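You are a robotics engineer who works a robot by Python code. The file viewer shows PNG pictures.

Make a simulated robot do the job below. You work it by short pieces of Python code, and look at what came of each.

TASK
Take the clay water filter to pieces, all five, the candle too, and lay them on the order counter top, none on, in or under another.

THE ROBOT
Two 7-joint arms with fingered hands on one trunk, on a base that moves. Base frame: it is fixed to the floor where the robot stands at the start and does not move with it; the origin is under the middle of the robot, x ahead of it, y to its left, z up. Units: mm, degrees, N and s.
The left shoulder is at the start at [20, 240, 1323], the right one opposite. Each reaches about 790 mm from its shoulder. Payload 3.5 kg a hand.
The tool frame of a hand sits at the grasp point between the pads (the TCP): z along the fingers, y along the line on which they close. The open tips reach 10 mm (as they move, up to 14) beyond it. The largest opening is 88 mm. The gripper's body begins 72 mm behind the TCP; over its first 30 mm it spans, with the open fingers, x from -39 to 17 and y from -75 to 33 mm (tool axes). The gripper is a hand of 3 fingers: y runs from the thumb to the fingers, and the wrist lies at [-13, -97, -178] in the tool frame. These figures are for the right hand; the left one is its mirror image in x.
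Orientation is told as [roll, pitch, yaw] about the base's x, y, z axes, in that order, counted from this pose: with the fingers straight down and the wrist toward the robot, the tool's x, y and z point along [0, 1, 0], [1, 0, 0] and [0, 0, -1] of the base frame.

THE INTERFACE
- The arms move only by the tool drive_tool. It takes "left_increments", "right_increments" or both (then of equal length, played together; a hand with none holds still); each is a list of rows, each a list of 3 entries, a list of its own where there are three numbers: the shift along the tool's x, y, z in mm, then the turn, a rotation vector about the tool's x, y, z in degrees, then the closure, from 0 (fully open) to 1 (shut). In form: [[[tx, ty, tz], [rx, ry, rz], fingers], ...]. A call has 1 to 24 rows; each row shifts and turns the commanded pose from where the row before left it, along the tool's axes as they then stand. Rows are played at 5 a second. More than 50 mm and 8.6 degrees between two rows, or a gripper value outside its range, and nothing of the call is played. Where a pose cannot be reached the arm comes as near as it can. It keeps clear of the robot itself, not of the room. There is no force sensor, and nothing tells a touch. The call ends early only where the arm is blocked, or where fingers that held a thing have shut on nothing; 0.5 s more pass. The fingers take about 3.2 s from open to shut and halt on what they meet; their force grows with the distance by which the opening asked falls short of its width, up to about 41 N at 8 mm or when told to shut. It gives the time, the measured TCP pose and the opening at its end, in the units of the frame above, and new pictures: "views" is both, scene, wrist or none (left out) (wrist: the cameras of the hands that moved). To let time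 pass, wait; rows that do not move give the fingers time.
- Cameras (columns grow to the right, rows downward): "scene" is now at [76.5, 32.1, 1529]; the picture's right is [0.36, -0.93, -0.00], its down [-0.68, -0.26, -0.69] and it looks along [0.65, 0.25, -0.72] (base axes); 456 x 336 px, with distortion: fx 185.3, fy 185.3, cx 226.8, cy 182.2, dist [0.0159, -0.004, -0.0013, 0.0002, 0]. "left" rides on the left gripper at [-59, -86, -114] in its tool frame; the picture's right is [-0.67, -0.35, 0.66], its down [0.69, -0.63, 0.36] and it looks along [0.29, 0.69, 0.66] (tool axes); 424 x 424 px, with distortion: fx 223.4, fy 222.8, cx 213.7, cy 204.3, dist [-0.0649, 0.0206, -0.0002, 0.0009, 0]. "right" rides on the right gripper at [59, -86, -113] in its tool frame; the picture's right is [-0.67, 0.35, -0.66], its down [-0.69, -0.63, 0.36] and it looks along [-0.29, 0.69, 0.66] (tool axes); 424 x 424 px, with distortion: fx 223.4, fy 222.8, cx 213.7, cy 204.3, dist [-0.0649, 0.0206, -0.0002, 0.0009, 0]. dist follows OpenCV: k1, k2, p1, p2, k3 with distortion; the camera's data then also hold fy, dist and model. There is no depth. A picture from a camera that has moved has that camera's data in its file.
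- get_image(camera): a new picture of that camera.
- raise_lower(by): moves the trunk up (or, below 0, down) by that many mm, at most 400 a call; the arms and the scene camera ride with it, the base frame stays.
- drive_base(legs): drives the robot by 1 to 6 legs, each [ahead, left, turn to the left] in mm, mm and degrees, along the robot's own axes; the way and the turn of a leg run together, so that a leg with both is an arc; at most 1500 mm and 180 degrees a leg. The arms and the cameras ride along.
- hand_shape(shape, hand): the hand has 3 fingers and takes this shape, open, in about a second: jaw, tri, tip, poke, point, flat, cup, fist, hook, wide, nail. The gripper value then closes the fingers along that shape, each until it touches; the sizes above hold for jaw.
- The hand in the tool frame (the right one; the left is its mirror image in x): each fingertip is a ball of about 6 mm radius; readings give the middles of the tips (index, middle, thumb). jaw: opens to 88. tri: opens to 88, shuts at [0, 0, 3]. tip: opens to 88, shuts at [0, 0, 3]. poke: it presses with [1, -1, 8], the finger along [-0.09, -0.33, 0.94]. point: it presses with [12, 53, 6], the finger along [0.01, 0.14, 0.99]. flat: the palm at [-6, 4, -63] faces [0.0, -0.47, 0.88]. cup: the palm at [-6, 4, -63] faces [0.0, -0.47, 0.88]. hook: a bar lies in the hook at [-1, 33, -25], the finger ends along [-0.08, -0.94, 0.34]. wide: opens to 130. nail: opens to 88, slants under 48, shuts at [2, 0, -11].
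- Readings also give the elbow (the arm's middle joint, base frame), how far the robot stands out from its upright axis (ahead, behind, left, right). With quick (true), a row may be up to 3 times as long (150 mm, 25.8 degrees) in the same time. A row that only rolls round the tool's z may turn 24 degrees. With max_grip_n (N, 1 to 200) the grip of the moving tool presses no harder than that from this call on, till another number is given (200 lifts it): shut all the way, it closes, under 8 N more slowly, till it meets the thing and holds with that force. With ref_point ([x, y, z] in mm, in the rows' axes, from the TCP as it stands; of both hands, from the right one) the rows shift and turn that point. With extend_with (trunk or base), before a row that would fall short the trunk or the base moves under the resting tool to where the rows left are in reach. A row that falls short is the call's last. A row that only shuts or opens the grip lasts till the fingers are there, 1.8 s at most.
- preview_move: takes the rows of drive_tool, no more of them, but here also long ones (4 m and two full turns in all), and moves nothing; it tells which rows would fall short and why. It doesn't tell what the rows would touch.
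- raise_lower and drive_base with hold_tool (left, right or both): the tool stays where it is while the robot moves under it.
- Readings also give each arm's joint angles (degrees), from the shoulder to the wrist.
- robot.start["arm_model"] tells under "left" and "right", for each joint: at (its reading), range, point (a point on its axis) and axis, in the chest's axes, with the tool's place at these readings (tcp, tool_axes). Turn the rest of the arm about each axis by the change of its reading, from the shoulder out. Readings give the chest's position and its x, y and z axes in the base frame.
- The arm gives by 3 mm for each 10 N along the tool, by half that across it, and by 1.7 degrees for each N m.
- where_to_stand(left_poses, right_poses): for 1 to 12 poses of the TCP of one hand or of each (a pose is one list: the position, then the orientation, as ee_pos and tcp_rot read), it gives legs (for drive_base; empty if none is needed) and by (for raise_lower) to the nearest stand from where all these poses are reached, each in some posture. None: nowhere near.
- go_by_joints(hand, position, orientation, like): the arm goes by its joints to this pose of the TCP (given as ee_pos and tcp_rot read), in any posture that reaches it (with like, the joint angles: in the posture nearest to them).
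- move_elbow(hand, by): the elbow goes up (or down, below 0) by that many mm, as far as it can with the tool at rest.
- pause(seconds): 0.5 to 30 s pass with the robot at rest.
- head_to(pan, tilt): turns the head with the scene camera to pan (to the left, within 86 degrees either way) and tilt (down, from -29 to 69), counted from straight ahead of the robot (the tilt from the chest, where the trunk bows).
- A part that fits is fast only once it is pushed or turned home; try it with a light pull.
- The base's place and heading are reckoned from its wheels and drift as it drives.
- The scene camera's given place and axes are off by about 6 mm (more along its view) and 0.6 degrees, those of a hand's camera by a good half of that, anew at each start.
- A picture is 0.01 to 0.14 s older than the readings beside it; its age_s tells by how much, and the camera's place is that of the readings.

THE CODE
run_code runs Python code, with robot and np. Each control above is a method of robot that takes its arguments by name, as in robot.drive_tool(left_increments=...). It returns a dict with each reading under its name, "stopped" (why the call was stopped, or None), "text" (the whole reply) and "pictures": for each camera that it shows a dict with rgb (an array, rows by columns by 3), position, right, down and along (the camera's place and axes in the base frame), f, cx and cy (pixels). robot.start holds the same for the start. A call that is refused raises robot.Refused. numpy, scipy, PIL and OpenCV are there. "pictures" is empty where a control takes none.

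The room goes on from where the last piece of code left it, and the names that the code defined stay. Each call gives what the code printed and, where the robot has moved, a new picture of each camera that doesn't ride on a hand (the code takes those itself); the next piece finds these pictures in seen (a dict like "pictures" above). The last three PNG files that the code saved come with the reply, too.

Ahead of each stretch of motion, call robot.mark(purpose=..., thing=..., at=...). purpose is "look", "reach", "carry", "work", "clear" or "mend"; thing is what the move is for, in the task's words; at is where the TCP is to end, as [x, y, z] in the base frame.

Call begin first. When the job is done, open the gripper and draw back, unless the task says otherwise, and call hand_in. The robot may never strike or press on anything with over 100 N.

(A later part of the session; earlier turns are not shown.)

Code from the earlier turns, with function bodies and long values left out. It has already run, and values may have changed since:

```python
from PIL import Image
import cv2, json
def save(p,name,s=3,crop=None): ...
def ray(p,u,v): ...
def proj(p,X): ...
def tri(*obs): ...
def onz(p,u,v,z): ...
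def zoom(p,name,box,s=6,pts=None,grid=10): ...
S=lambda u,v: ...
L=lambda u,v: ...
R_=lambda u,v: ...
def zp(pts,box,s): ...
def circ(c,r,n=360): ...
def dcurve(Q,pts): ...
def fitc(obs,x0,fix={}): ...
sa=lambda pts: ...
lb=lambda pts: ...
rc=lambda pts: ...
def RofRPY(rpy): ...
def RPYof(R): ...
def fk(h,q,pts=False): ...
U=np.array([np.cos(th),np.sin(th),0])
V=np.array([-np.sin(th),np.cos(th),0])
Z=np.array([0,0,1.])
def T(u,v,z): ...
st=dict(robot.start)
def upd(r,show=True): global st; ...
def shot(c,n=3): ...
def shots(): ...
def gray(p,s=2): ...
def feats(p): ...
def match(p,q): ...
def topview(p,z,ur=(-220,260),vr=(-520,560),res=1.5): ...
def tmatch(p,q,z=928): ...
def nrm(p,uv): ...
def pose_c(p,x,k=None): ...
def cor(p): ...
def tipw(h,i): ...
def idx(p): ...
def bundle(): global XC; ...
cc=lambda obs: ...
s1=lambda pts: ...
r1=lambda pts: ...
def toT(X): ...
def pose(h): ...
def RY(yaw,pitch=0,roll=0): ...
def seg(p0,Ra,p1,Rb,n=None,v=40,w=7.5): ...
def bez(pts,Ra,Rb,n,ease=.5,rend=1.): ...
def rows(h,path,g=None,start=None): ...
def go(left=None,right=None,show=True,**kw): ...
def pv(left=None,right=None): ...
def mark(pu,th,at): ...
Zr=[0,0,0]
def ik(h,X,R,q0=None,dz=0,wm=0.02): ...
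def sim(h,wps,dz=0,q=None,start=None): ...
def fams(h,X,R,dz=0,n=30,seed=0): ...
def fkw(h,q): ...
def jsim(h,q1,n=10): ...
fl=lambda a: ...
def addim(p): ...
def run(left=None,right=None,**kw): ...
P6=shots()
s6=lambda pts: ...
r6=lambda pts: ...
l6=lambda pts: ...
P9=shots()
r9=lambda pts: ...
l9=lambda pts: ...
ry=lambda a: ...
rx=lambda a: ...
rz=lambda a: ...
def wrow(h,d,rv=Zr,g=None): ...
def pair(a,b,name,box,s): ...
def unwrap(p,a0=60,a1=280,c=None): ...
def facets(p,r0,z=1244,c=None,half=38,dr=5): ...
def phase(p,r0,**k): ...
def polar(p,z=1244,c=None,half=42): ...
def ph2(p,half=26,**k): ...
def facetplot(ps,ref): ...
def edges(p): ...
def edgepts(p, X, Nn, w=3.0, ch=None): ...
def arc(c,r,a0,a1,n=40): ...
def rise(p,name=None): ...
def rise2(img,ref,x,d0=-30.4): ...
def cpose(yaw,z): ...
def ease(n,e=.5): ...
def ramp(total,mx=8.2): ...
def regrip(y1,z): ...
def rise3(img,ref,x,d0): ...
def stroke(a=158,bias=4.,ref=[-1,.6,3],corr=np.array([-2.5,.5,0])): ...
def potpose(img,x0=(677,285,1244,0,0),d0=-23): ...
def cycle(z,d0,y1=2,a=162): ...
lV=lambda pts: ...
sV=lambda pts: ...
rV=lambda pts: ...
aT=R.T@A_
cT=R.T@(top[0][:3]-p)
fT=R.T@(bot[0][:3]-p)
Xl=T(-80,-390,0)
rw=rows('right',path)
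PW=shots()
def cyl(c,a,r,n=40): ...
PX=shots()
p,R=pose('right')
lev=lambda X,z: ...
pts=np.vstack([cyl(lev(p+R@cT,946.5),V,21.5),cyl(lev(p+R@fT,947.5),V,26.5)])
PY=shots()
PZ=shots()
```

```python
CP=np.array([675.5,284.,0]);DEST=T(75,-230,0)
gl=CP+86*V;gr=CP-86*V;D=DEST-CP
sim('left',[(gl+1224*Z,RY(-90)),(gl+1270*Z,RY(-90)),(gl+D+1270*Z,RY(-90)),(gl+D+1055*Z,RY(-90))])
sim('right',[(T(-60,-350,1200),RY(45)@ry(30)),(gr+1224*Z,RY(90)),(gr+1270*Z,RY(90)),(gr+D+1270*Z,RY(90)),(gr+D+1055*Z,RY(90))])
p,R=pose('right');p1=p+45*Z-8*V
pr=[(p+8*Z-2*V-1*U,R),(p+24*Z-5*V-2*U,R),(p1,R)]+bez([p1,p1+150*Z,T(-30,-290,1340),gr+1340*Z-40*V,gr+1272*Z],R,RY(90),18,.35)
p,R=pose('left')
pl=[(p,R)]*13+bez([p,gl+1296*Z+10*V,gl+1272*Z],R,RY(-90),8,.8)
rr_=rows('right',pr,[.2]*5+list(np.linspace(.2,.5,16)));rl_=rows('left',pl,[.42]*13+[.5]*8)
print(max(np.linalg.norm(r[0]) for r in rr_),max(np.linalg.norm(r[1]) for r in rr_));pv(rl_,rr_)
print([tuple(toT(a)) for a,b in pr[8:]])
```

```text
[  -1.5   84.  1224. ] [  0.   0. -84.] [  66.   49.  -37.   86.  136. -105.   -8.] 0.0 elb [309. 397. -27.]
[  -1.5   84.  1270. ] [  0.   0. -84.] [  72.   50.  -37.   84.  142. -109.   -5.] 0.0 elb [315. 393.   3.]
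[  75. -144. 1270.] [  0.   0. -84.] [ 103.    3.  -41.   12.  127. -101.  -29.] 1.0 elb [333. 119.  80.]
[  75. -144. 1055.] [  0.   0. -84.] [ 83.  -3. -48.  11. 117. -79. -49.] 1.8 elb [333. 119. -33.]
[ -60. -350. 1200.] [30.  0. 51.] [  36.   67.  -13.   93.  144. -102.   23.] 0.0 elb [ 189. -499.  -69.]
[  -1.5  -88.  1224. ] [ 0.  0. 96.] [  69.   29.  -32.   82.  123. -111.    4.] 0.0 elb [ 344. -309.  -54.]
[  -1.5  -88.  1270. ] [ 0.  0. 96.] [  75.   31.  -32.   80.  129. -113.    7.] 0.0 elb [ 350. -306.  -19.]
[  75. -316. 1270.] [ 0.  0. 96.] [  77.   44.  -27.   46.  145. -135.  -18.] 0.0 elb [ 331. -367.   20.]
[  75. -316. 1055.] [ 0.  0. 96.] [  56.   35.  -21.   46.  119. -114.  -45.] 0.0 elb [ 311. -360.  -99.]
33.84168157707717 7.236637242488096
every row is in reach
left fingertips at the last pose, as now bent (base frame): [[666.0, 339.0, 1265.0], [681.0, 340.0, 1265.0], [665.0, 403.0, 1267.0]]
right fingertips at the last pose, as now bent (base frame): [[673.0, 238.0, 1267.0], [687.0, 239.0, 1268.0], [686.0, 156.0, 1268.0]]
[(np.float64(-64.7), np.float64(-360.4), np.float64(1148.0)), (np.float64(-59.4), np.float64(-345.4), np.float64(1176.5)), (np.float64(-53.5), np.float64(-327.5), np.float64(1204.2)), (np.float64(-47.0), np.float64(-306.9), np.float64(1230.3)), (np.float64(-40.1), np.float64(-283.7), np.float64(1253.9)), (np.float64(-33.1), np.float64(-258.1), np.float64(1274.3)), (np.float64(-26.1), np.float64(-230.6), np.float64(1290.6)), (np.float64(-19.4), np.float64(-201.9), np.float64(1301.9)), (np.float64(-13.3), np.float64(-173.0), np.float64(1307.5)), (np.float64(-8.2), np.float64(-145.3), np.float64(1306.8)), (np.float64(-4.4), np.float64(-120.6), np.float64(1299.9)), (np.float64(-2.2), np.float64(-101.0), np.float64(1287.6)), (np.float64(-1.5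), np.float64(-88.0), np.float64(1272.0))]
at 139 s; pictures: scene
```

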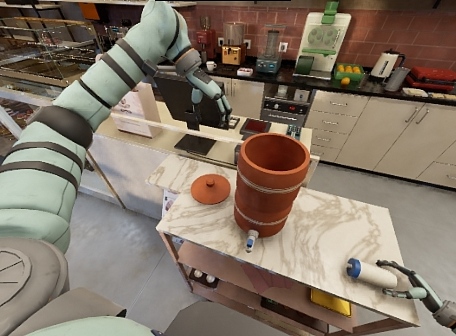

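```python
DEST=T(52,-225,0);D=DEST-CP
sim('left',[(gl+1270*Z,RY(-90)),(gl+D+1270*Z,RY(-90)),(gl+D+1055*Z,RY(-90))])
mark('reach','upper pot',gr+1224*Z)
run(rl_,rr_)
Pa=shots()
save(Pa['left'],'a.png',2);save(Pa['right'],'b.png',2)
pts=np.vstack([circ(CP+1243*Z,77.2,90),circ(CP+1243*Z,87,90)])
zoom(cor(Pa['left']),'a.png',(0,0,424,424),2,pts=pts);zoom(cor(Pa['right']),'b.png',(0,0,424,424),2,pts=pts)
```

```text
[  -1.5   84.  1270. ] [  0.   0. -84.] [  72.   50.  -37.   84.  142. -109.   -5.] 0.0 elb [315. 393.   4.]
[  52. -139. 1270.] [  0.   0. -84.] [  93.   13.  -43.   42.  124. -101.  -13.] 0.0 elb [355. 180.  44.]
[  52. -139. 1055.] [  0.   0. -84.] [ 72.   6. -47.  41. 108. -81. -32.] 0.0 elb [341. 181. -75.]
t 143.6 stopped: None
left [668.7, 370.9, 1269.5] [0.0, -0.1, -84.4] gap 43.8 q [73.2, 50.4, -38.5, 84.2, 141.9, -108.0, -5.0] elb [448.4, 605.3, 1325.7]
right [682.0, 197.6, 1270.8] [-0.1, 0.2, 96.0] gap 44.8 q [76.8, 34.2, -36.5, 81.0, 130.9, -108.6, 4.4] elb [551.2, -100.3, 1310.8]
at 144 s; pictures: scene, a.png, b.png
```

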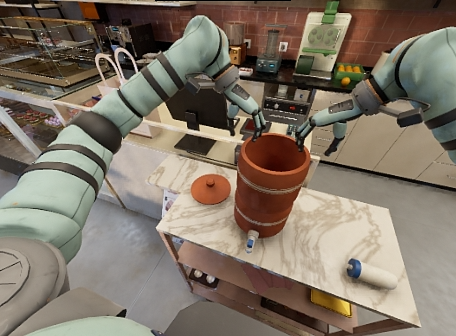

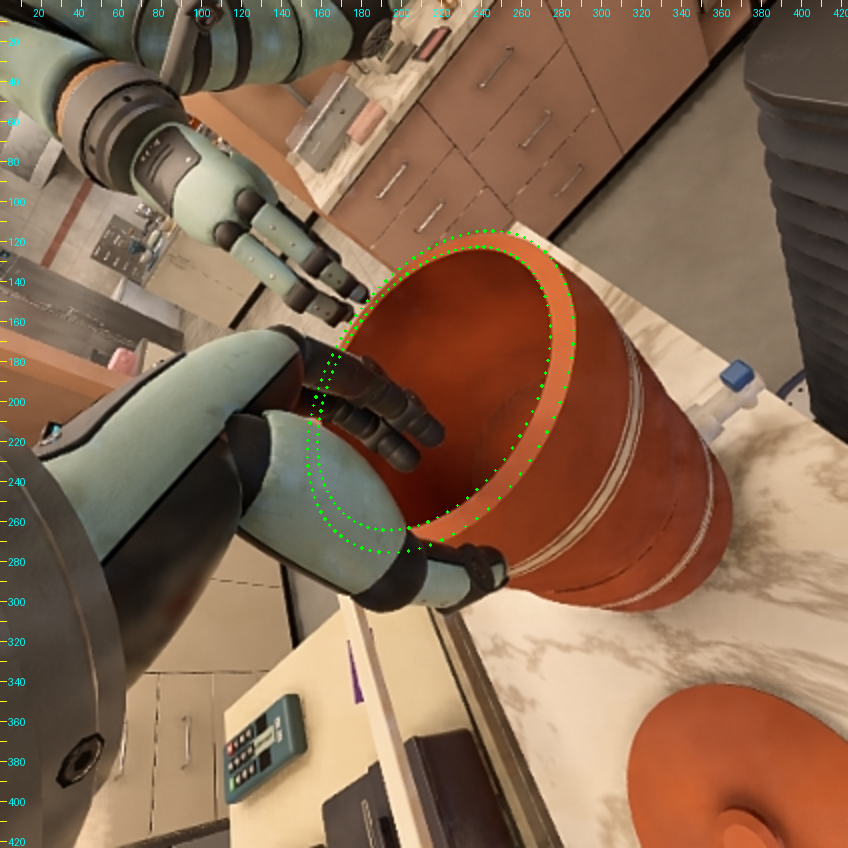

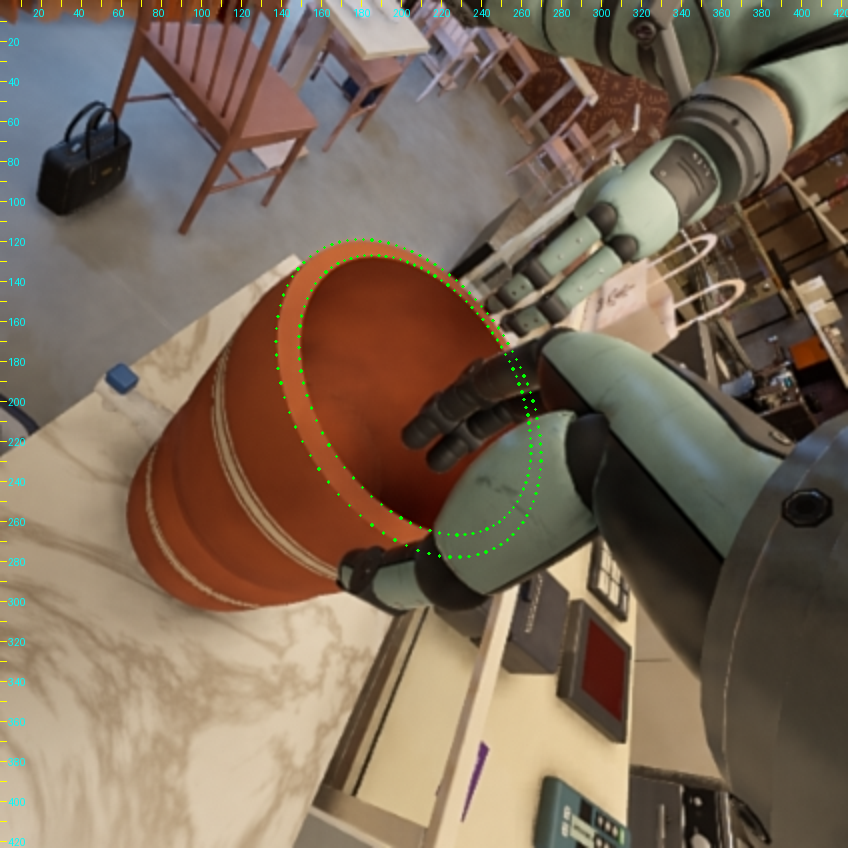

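```python
pl=bez([pose('left')[0],gl+1222*Z-U],pose('left')[1],RY(-90),5,.8);pr=bez([pose('right')[0],gr+1222*Z-U],pose('right')[1],RY(90),5,.8)
run(rows('left',pl,[.5,.52,.56,.6,.64]),rows('right',pr,[.5,.52,.56,.6,.64]),show=False)
go([[Zr,Zr,1.]],[[Zr,Zr,1.]],max_grip_n=40)
print(st['left_fingertips'],st['right_fingertips'])
Pb=shots();save(Pb['left'],'a.png',2);save(Pb['right'],'b.png',2);zoom(Pb['scene'],'c.png',(210,90,350,260),5)
```

```text
t 147.3 stopped: None
left [666.0, 369.5, 1222.2] [0.0, -0.1, -84.4] gap 1.8 q [66.0, 48.7, -36.5, 87.5, 135.7, -105.2, -7.4] elb [446.8, 611.3, 1291.0]
right [682.8, 199.2, 1221.8] [-0.1, -0.5, 95.5] gap 0.4 q [69.5, 32.3, -35.1, 84.1, 124.0, -105.8, 1.8] elb [544.6, -103.3, 1271.0]
[[-5.1, 5.9, 2.4], [9.7, 7.6, 3.6], [-1.0, -8.3, 1.9]] [[4.6, 5.8, 3.6], [-9.2, 6.7, 3.3], [1.1, -8.0, 1.3]]
at 147 s; pictures: scene, a.png, b.png, c.png
```

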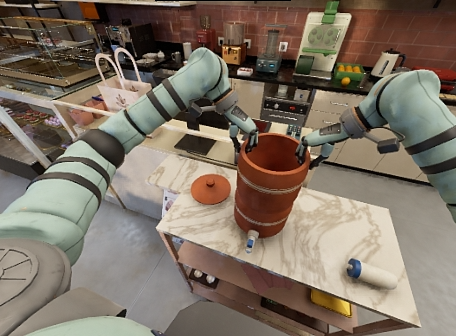

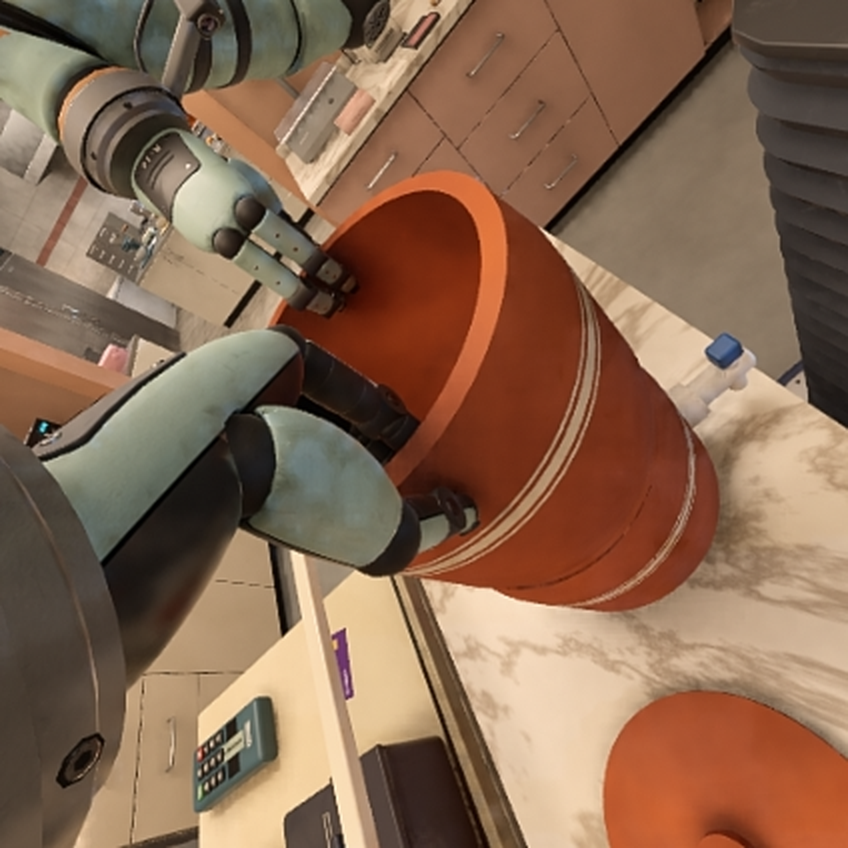

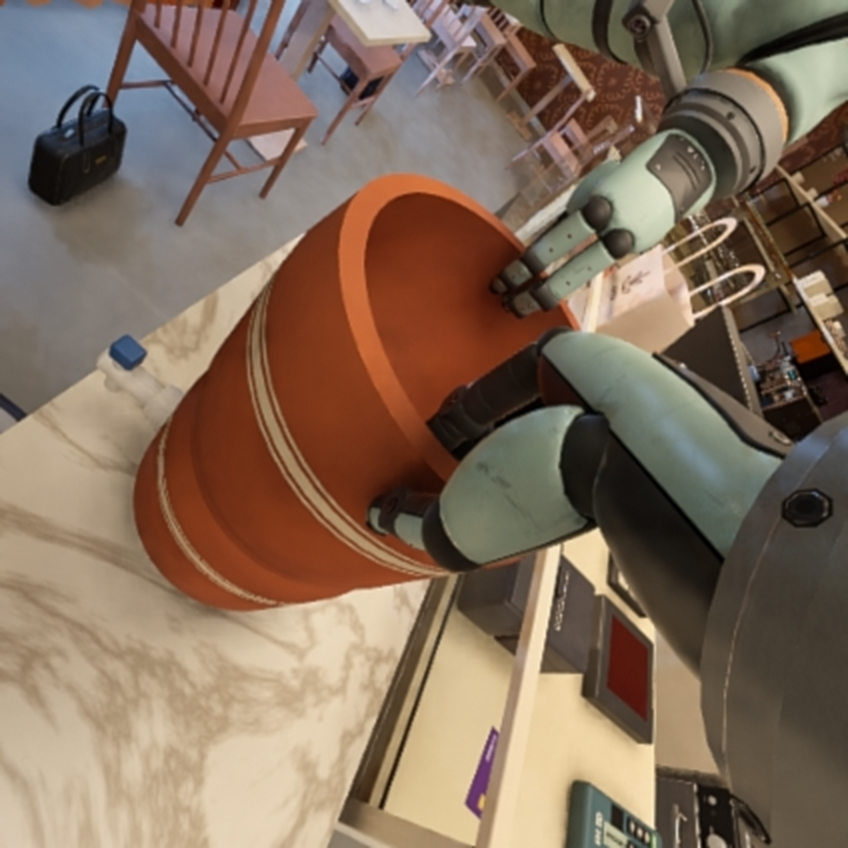

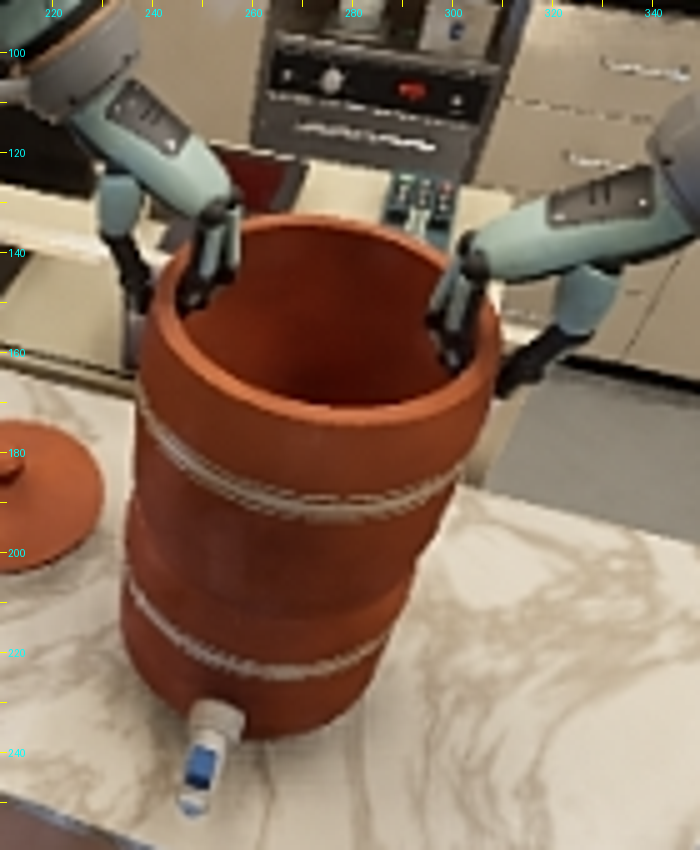

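```python
mark('carry','upper pot',gr+D+1060*Z)
def both(ds,**k): return run([wrow('left',d) for d in ds],[wrow('right',d) for d in ds],**k)
both([d*Z for d in (3,4,5,6,5)])
print(st['left_fingertips'],st['right_fingertips'])
Pc=shots();pair(Pb['left'],Pc['left'],'a.png',(120,70,390,330),3);pair(Pb['right'],Pc['right'],'b.png',(40,70,310,330),3);zoom(Pc['scene'],'c.png',(210,90,350,260),5)
```

```text
t 149.4 stopped: None
left [665.0, 368.9, 1245.9] [-0.1, -0.1, -84.4] gap 0.7 q [69.0, 49.8, -36.9, 87.5, 138.5, -106.5, -5.1] elb [443.7, 609.5, 1309.5]
right [682.0, 199.2, 1245.9] [-0.1, -0.4, 95.5] gap 0.4 q [72.5, 33.6, -35.3, 84.0, 127.2, -107.0, 3.9] elb [548.8, -104.4, 1290.7]
[[-5.1, 5.9, 2.4], [9.7, 7.6, 3.6], [-1.0, -8.3, 1.9]] [[4.6, 5.8, 3.6], [-9.2, 6.7, 3.3], [1.1, -8.0, 1.3]]
at 149 s; pictures: scene, a.png, b.png, c.png
```

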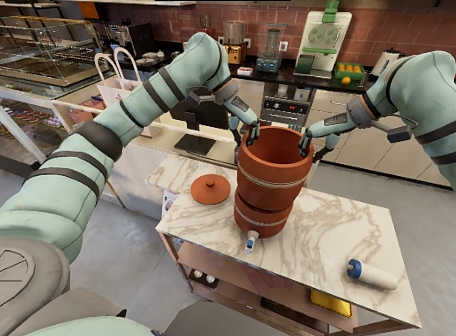

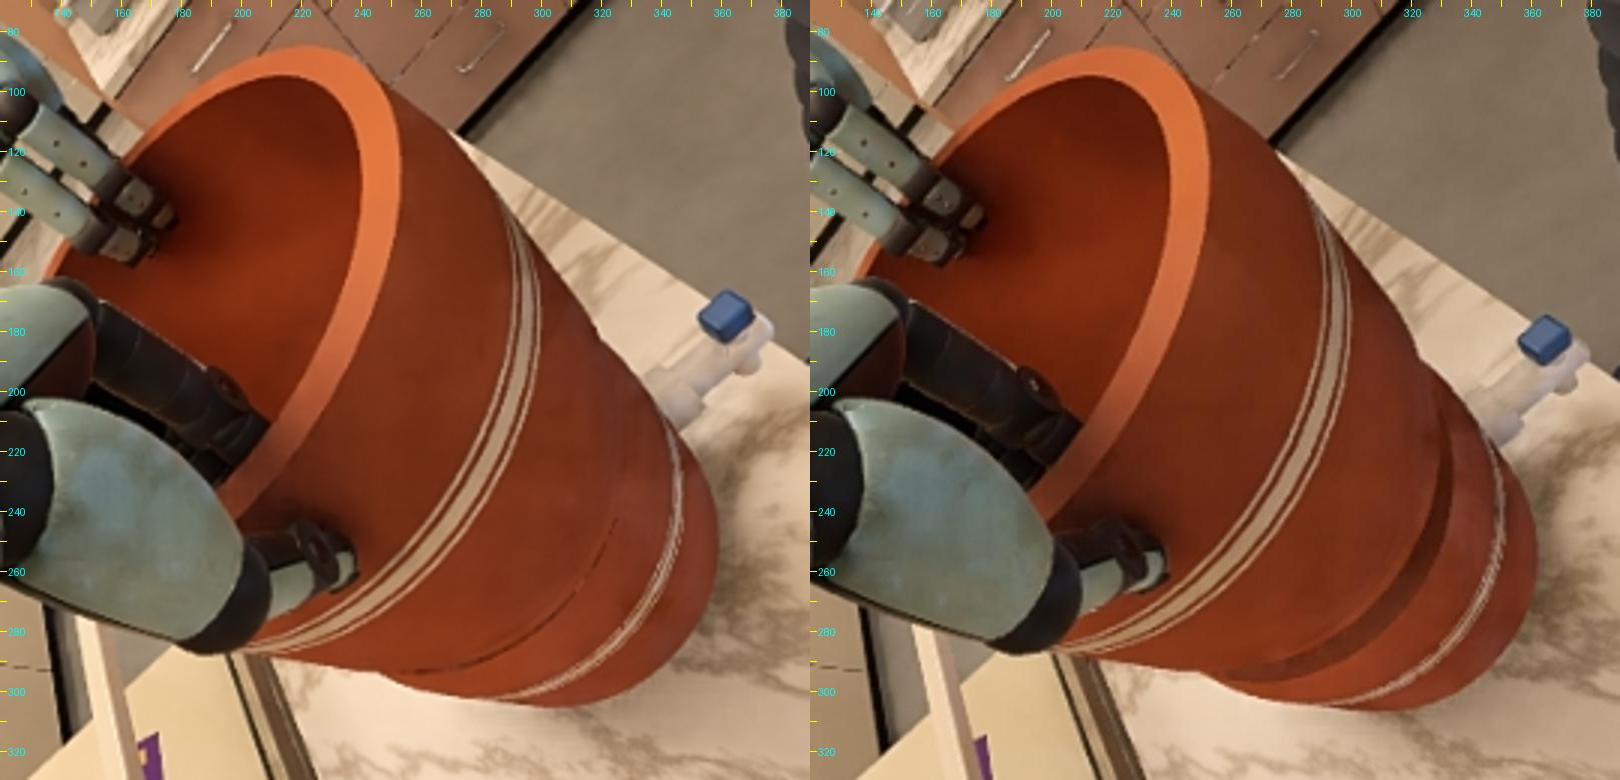

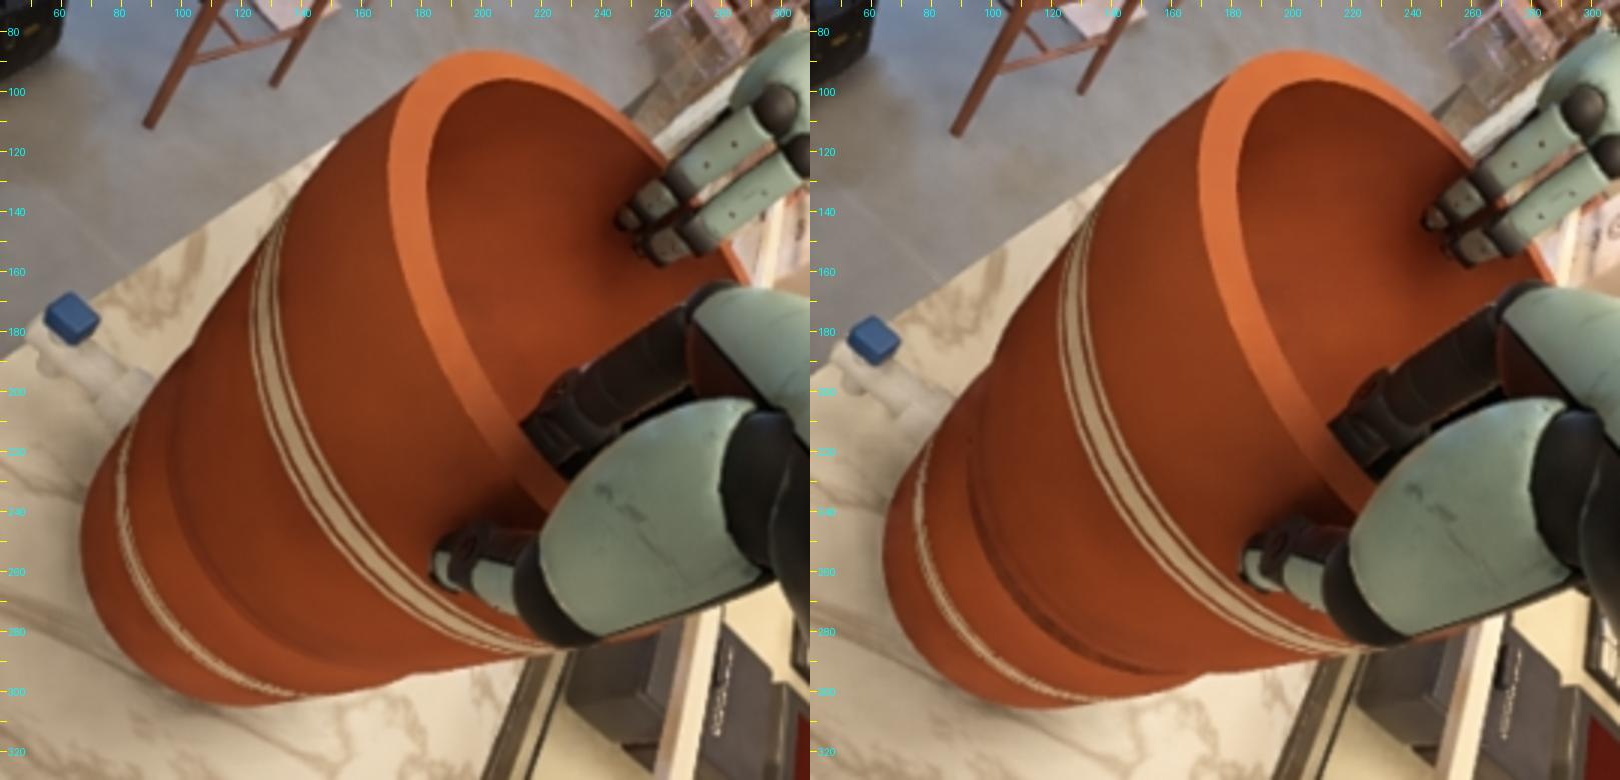

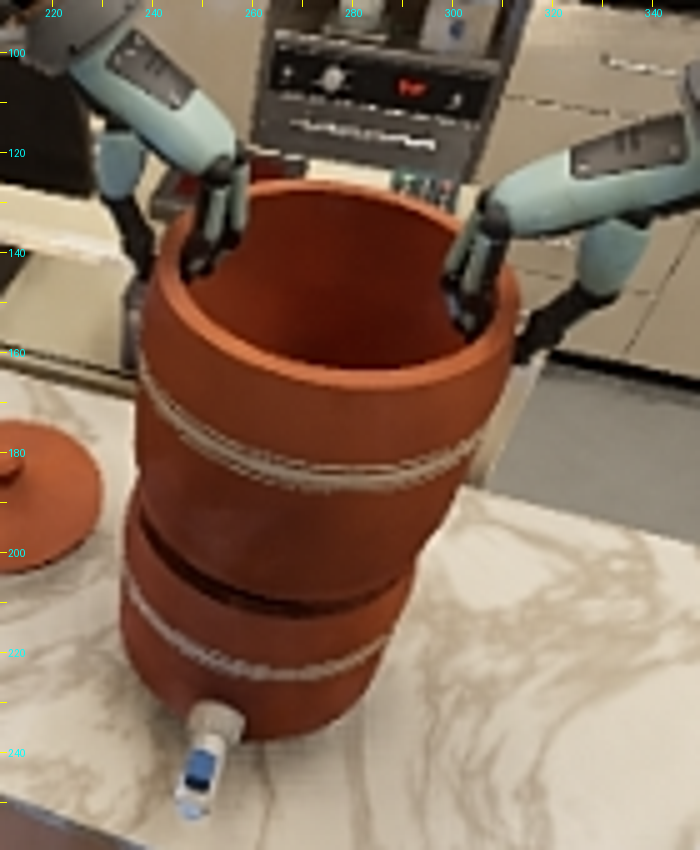

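```python
c0=(pose('left')[0]+pose('right')[0])/2;e=DEST+1098*Z
I=np.eye(3)
pts=[c0+8*Z,c0+20*Z]+[a for a,b in bez([c0+20*Z,c0+70*Z,DEST+1320*Z,DEST+1290*Z-25*V,DEST+1220*Z,e],I,I,21,.35)]
for a in pts:
    t=toT(a);d=np.hypot(t[0],t[1]);print(t,round(d),end=' | ');assert t[2]>1250 or d>200
ds=np.diff(np.vstack([c0]+pts),axis=0)
both(list(ds))
Pd=shots();save(Pd['left'],'a.png',2);save(Pd['right'],'b.png',2);zoom(Pd['scene'],'c.png',(210,120,420,300),4)
```

```text
[  -3.5   -1.7 1253.9] 4 | [  -3.5   -1.7 1265.9] 4 | [  -2.1   -7.4 1277.9] 8 | [   1.   -19.9 1286.3] 20 | [   4.7  -35.4 1292.3] 36 | [   9.   -52.8 1296.7] 54 | [  13.5  -71.6 1299.8] 73 | [  18.3  -91.7 1301.6] 94 | [  23.2 -112.6 1302.1] 115 | [  28.3 -134.1 1300.9] 137 | [  33.4 -155.9 1297.8] 159 | [  38.4 -177.5 1291.8] 182 | [  43.2 -197.5 1281.7] 202 | [  47.1 -213.8 1266.2] 219 | [  49.6 -223.6 1246.1] 229 | [  51.  -227.7 1224.4] 233 | [  51.6 -228.6 1202.9] 234 | [  51.8 -228.1 1182.2] 234 | [  52.  -227.2 1162.6] 233 | [  52.  -226.2 1144.2] 232 | [  52.  -225.5 1127.1] 231 | [  52.  -225.1 1111.7] 231 | [  52. -225. 1098.] 231 | t 155.3 stopped: None
left [742.2, 152.8, 1095.7] [0.0, 0.3, -84.4] gap 0.6 q [74.9, 10.0, -47.8, 48.1, 110.4, -84.1, -23.9] elb [503.3, 411.2, 1258.7]
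right [759.1, -19.0, 1096.3] [0.0, -0.5, 95.5] gap 0.3 q [52.8, 43.1, -24.1, 64.1, 128.1, -114.2, -32.7] elb [501.5, -185.0, 1220.6]
at 155 s; pictures: scene, a.png, b.png, c.png
```

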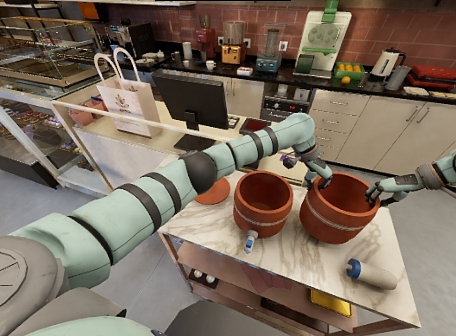

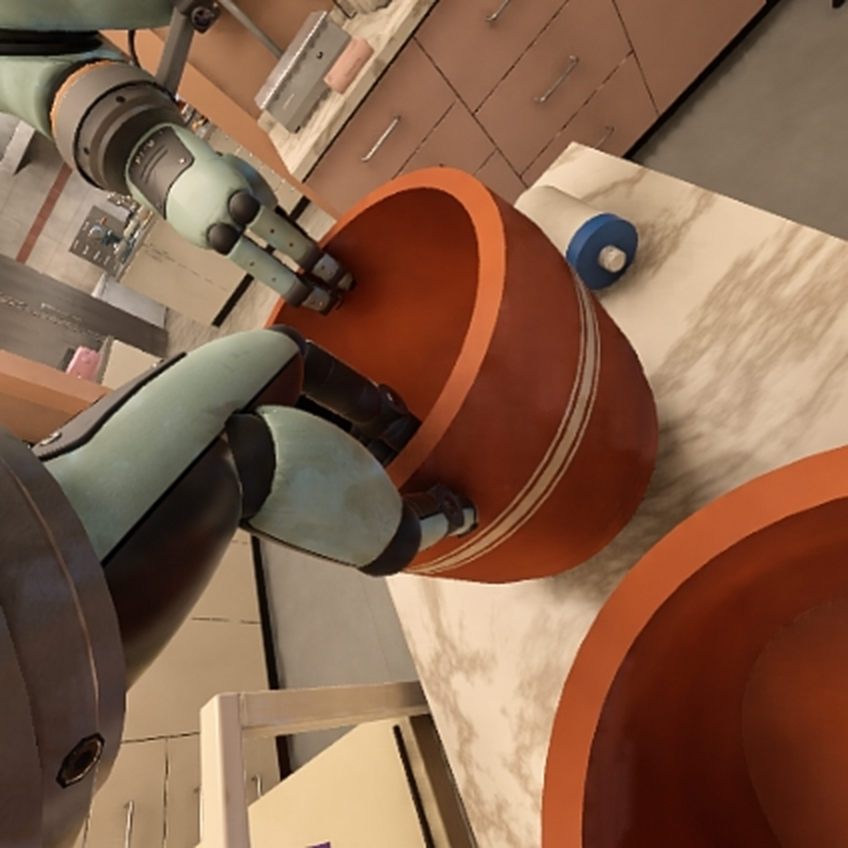

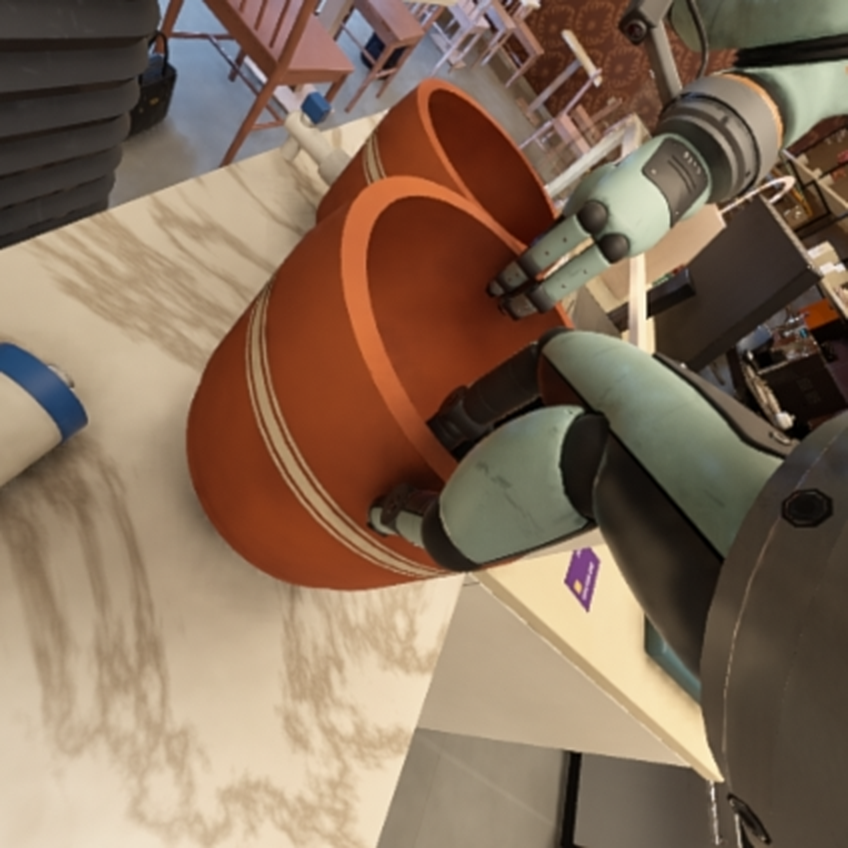

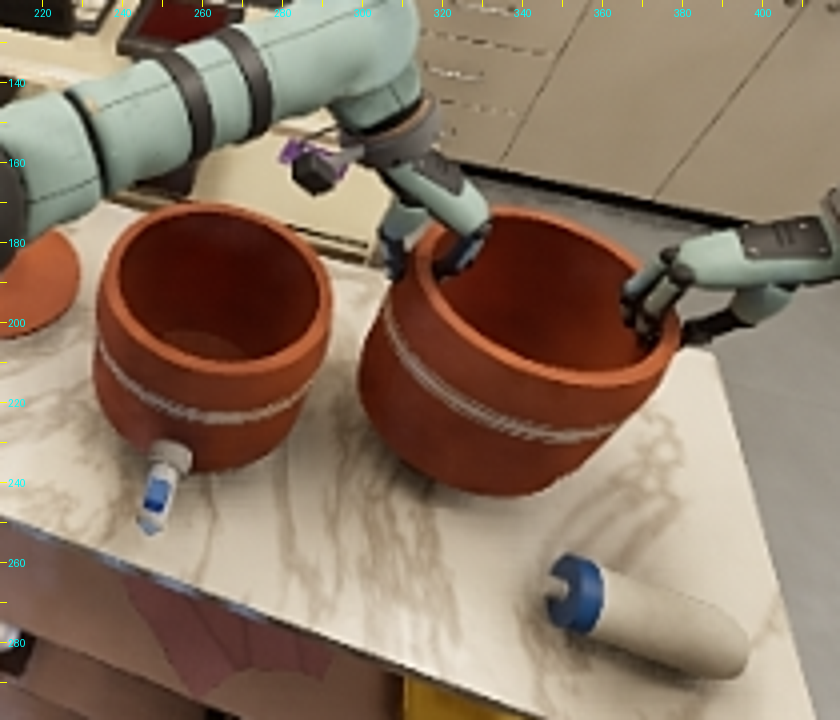

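```python
z0=(st['left_ee_pos'][2]+st['right_ee_pos'][2])/2
def rimshift(a,b,box):
    f=lambda p:p['rgb'][box[1]:box[3],box[0]:box[2],0].astype(np.float32)
    w=np.eye(2,3,dtype=np.float32);cv2.findTransformECC(f(a),f(b),w,cv2.MOTION_TRANSLATION);return w[:,2].round(2)
both([-d*Z for d in (7,9,8,5,3,2)],show=False);cmd=z0-34
for i in range(7):
    z=(st['left_ee_pos'][2]+st['right_ee_pos'][2])/2
    a=shot('left',1);b=shot('right',1);s1_=rimshift(Pd['left'],a,(205,100,256,160));s2_=rimshift(Pd['right'],b,(166,102,215,160))
    print(round(cmd,1),st['left_ee_pos'],st['right_ee_pos'],s1_,s2_)
    if z-cmd>2.5 or (np.linalg.norm(s1_)>.7 and np.linalg.norm(s2_)>.7): break
    both([-1.5*Z,-1.5*Z],show=False);cmd-=3
Pe=shots();pair(Pd['left'],Pe['left'],'a.png',(120,70,390,330),3);pair(Pd['right'],Pe['right'],'b.png',(40,70,310,330),3);zoom(Pe['scene'],'c.png',(210,120,420,300),4)
```

```text
1062.0 [740.7, 151.4, 1063.2] [757.9, -18.7, 1064.3] [0.21 1.08] [-1.75 -0.28]
at 157 s; pictures: scene, a.png, b.png, c.png
```

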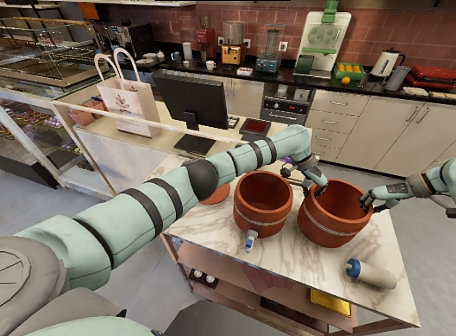

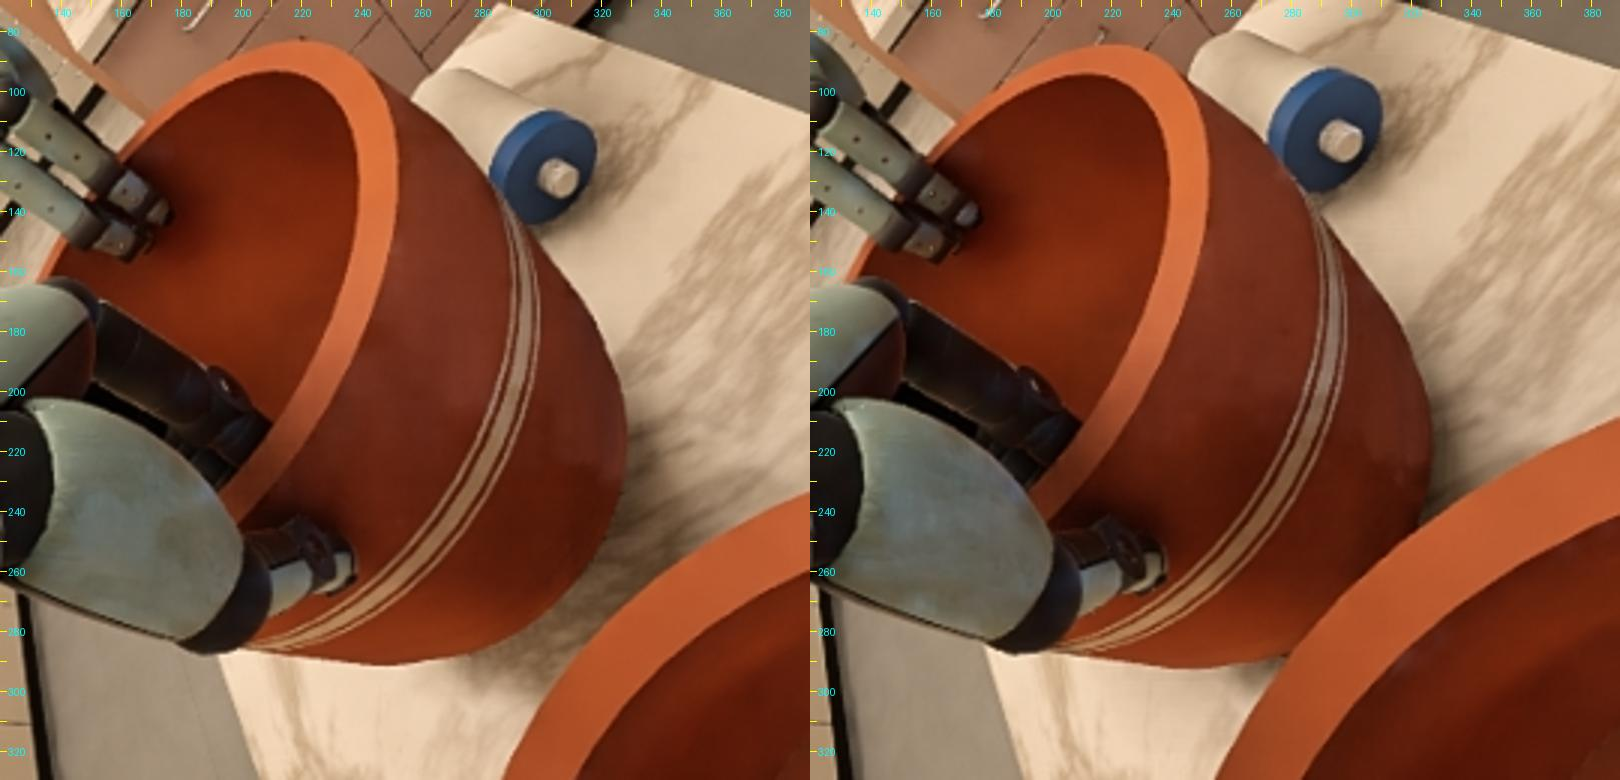

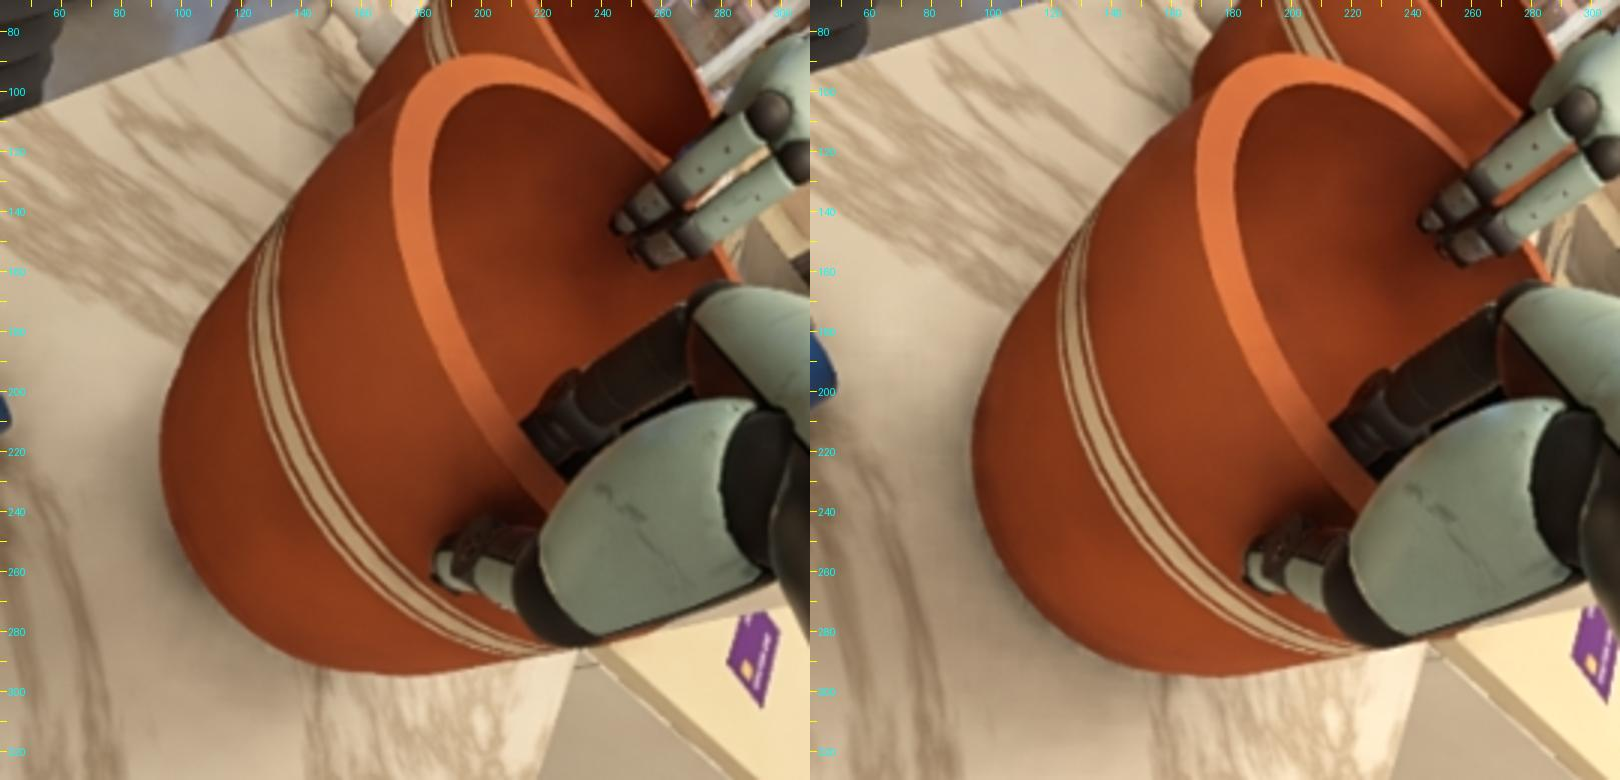

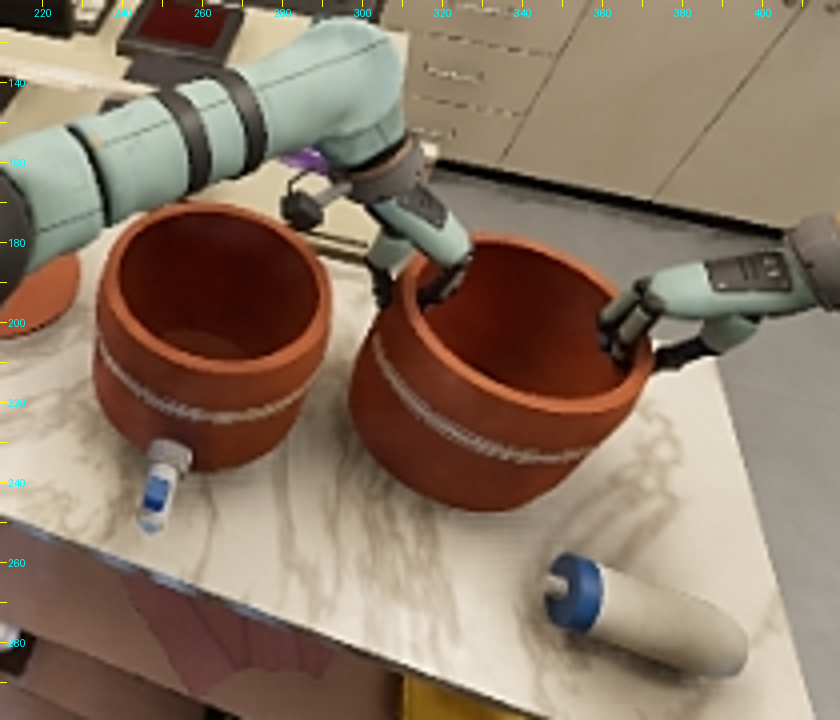

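```python
both([-1.5*Z,-1.5*Z]);cmd-=3
a=shot('left',1);b=shot('right',1);print(cmd,rimshift(Pe['left'],a,(205,100,256,160)),rimshift(Pe['right'],b,(166,102,215,160)))
print(st['left_fingertips'],st['right_fingertips'])
```

```text
t 157.4 stopped: None
left [741.2, 151.6, 1064.9] [0.1, 0.3, -84.3] gap 0.6 q [72.4, 8.0, -47.9, 44.9, 108.0, -81.2, -28.3] elb [493.6, 405.8, 1242.2]
right [758.6, -20.2, 1063.7] [-0.2, -0.6, 95.4] gap 0.3 q [50.6, 40.7, -23.7, 61.4, 124.0, -111.4, -37.7] elb [496.4, -177.5, 1205.9]
1059.0 [-0.14 -0.27] [ 0.53 -0.02]
[[-5.1, 5.9, 2.4], [9.7, 7.6, 3.6], [-0.1, -8.4, 1.8]] [[4.6, 6.5, 2.4], [-9.2, 6.7, 3.3], [-0.1, -8.3, 1.4]]
at 157 s; pictures: scene
```

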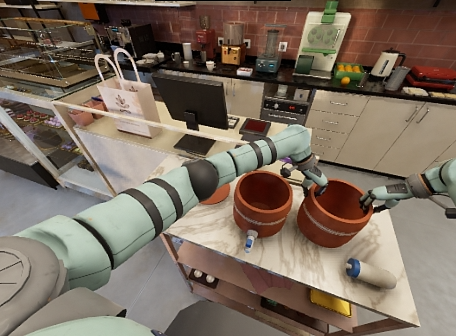

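```python
mark('clear','upper pot',pose('right')[0]+75*Z)
go([[Zr,Zr,.6]],[[Zr,Zr,.6]],show=False);print(st['left_finger_gap'],st['right_finger_gap'])
both([d*Z for d in (10,20,25,25)])
Pf=shots();save(Pf['left'],'a.png',2)
def tile(lst,name,half=30,s=8,X=None,pts=None,cols=3):
    X=T(-128,0,990) if X is None else X;out=[]
    for p in lst:
        q=cor(p);u,v=proj(q,X)[0].round().astype(int);zoom(q,'/tmp/1.jpg',(u-half,v-half,u+half,v+half),s,pts=pts,grid=5);out.append(np.array(Image.open('/tmp/1.jpg')))
    while len(out)%cols: out.append(out[0]*0)
    Image.fromarray(np.vstack([np.hstack(out[i:i+cols]) for i in range(0,len(out),cols)])).save(name)
TL=[Pd['right'],Pe['right'],Pb['right'],Pb['left'],P9['left'],P6['right']]
tile(TL,'b.png')
```

```text
36.1 35.4
t 161.0 stopped: None
left [742.6, 154.2, 1140.6] [0.1, 0.4, -84.4] gap 36.1 q [79.1, 11.5, -47.7, 48.8, 114.2, -87.6, -20.2] elb [507.7, 414.7, 1281.8]
right [758.3, -19.0, 1140.4] [-0.2, -0.6, 95.5] gap 35.4 q [56.5, 44.6, -23.7, 64.4, 132.4, -118.6, -27.5] elb [510.7, -184.4, 1243.8]
at 161 s; pictures: scene, a.png, b.png
```

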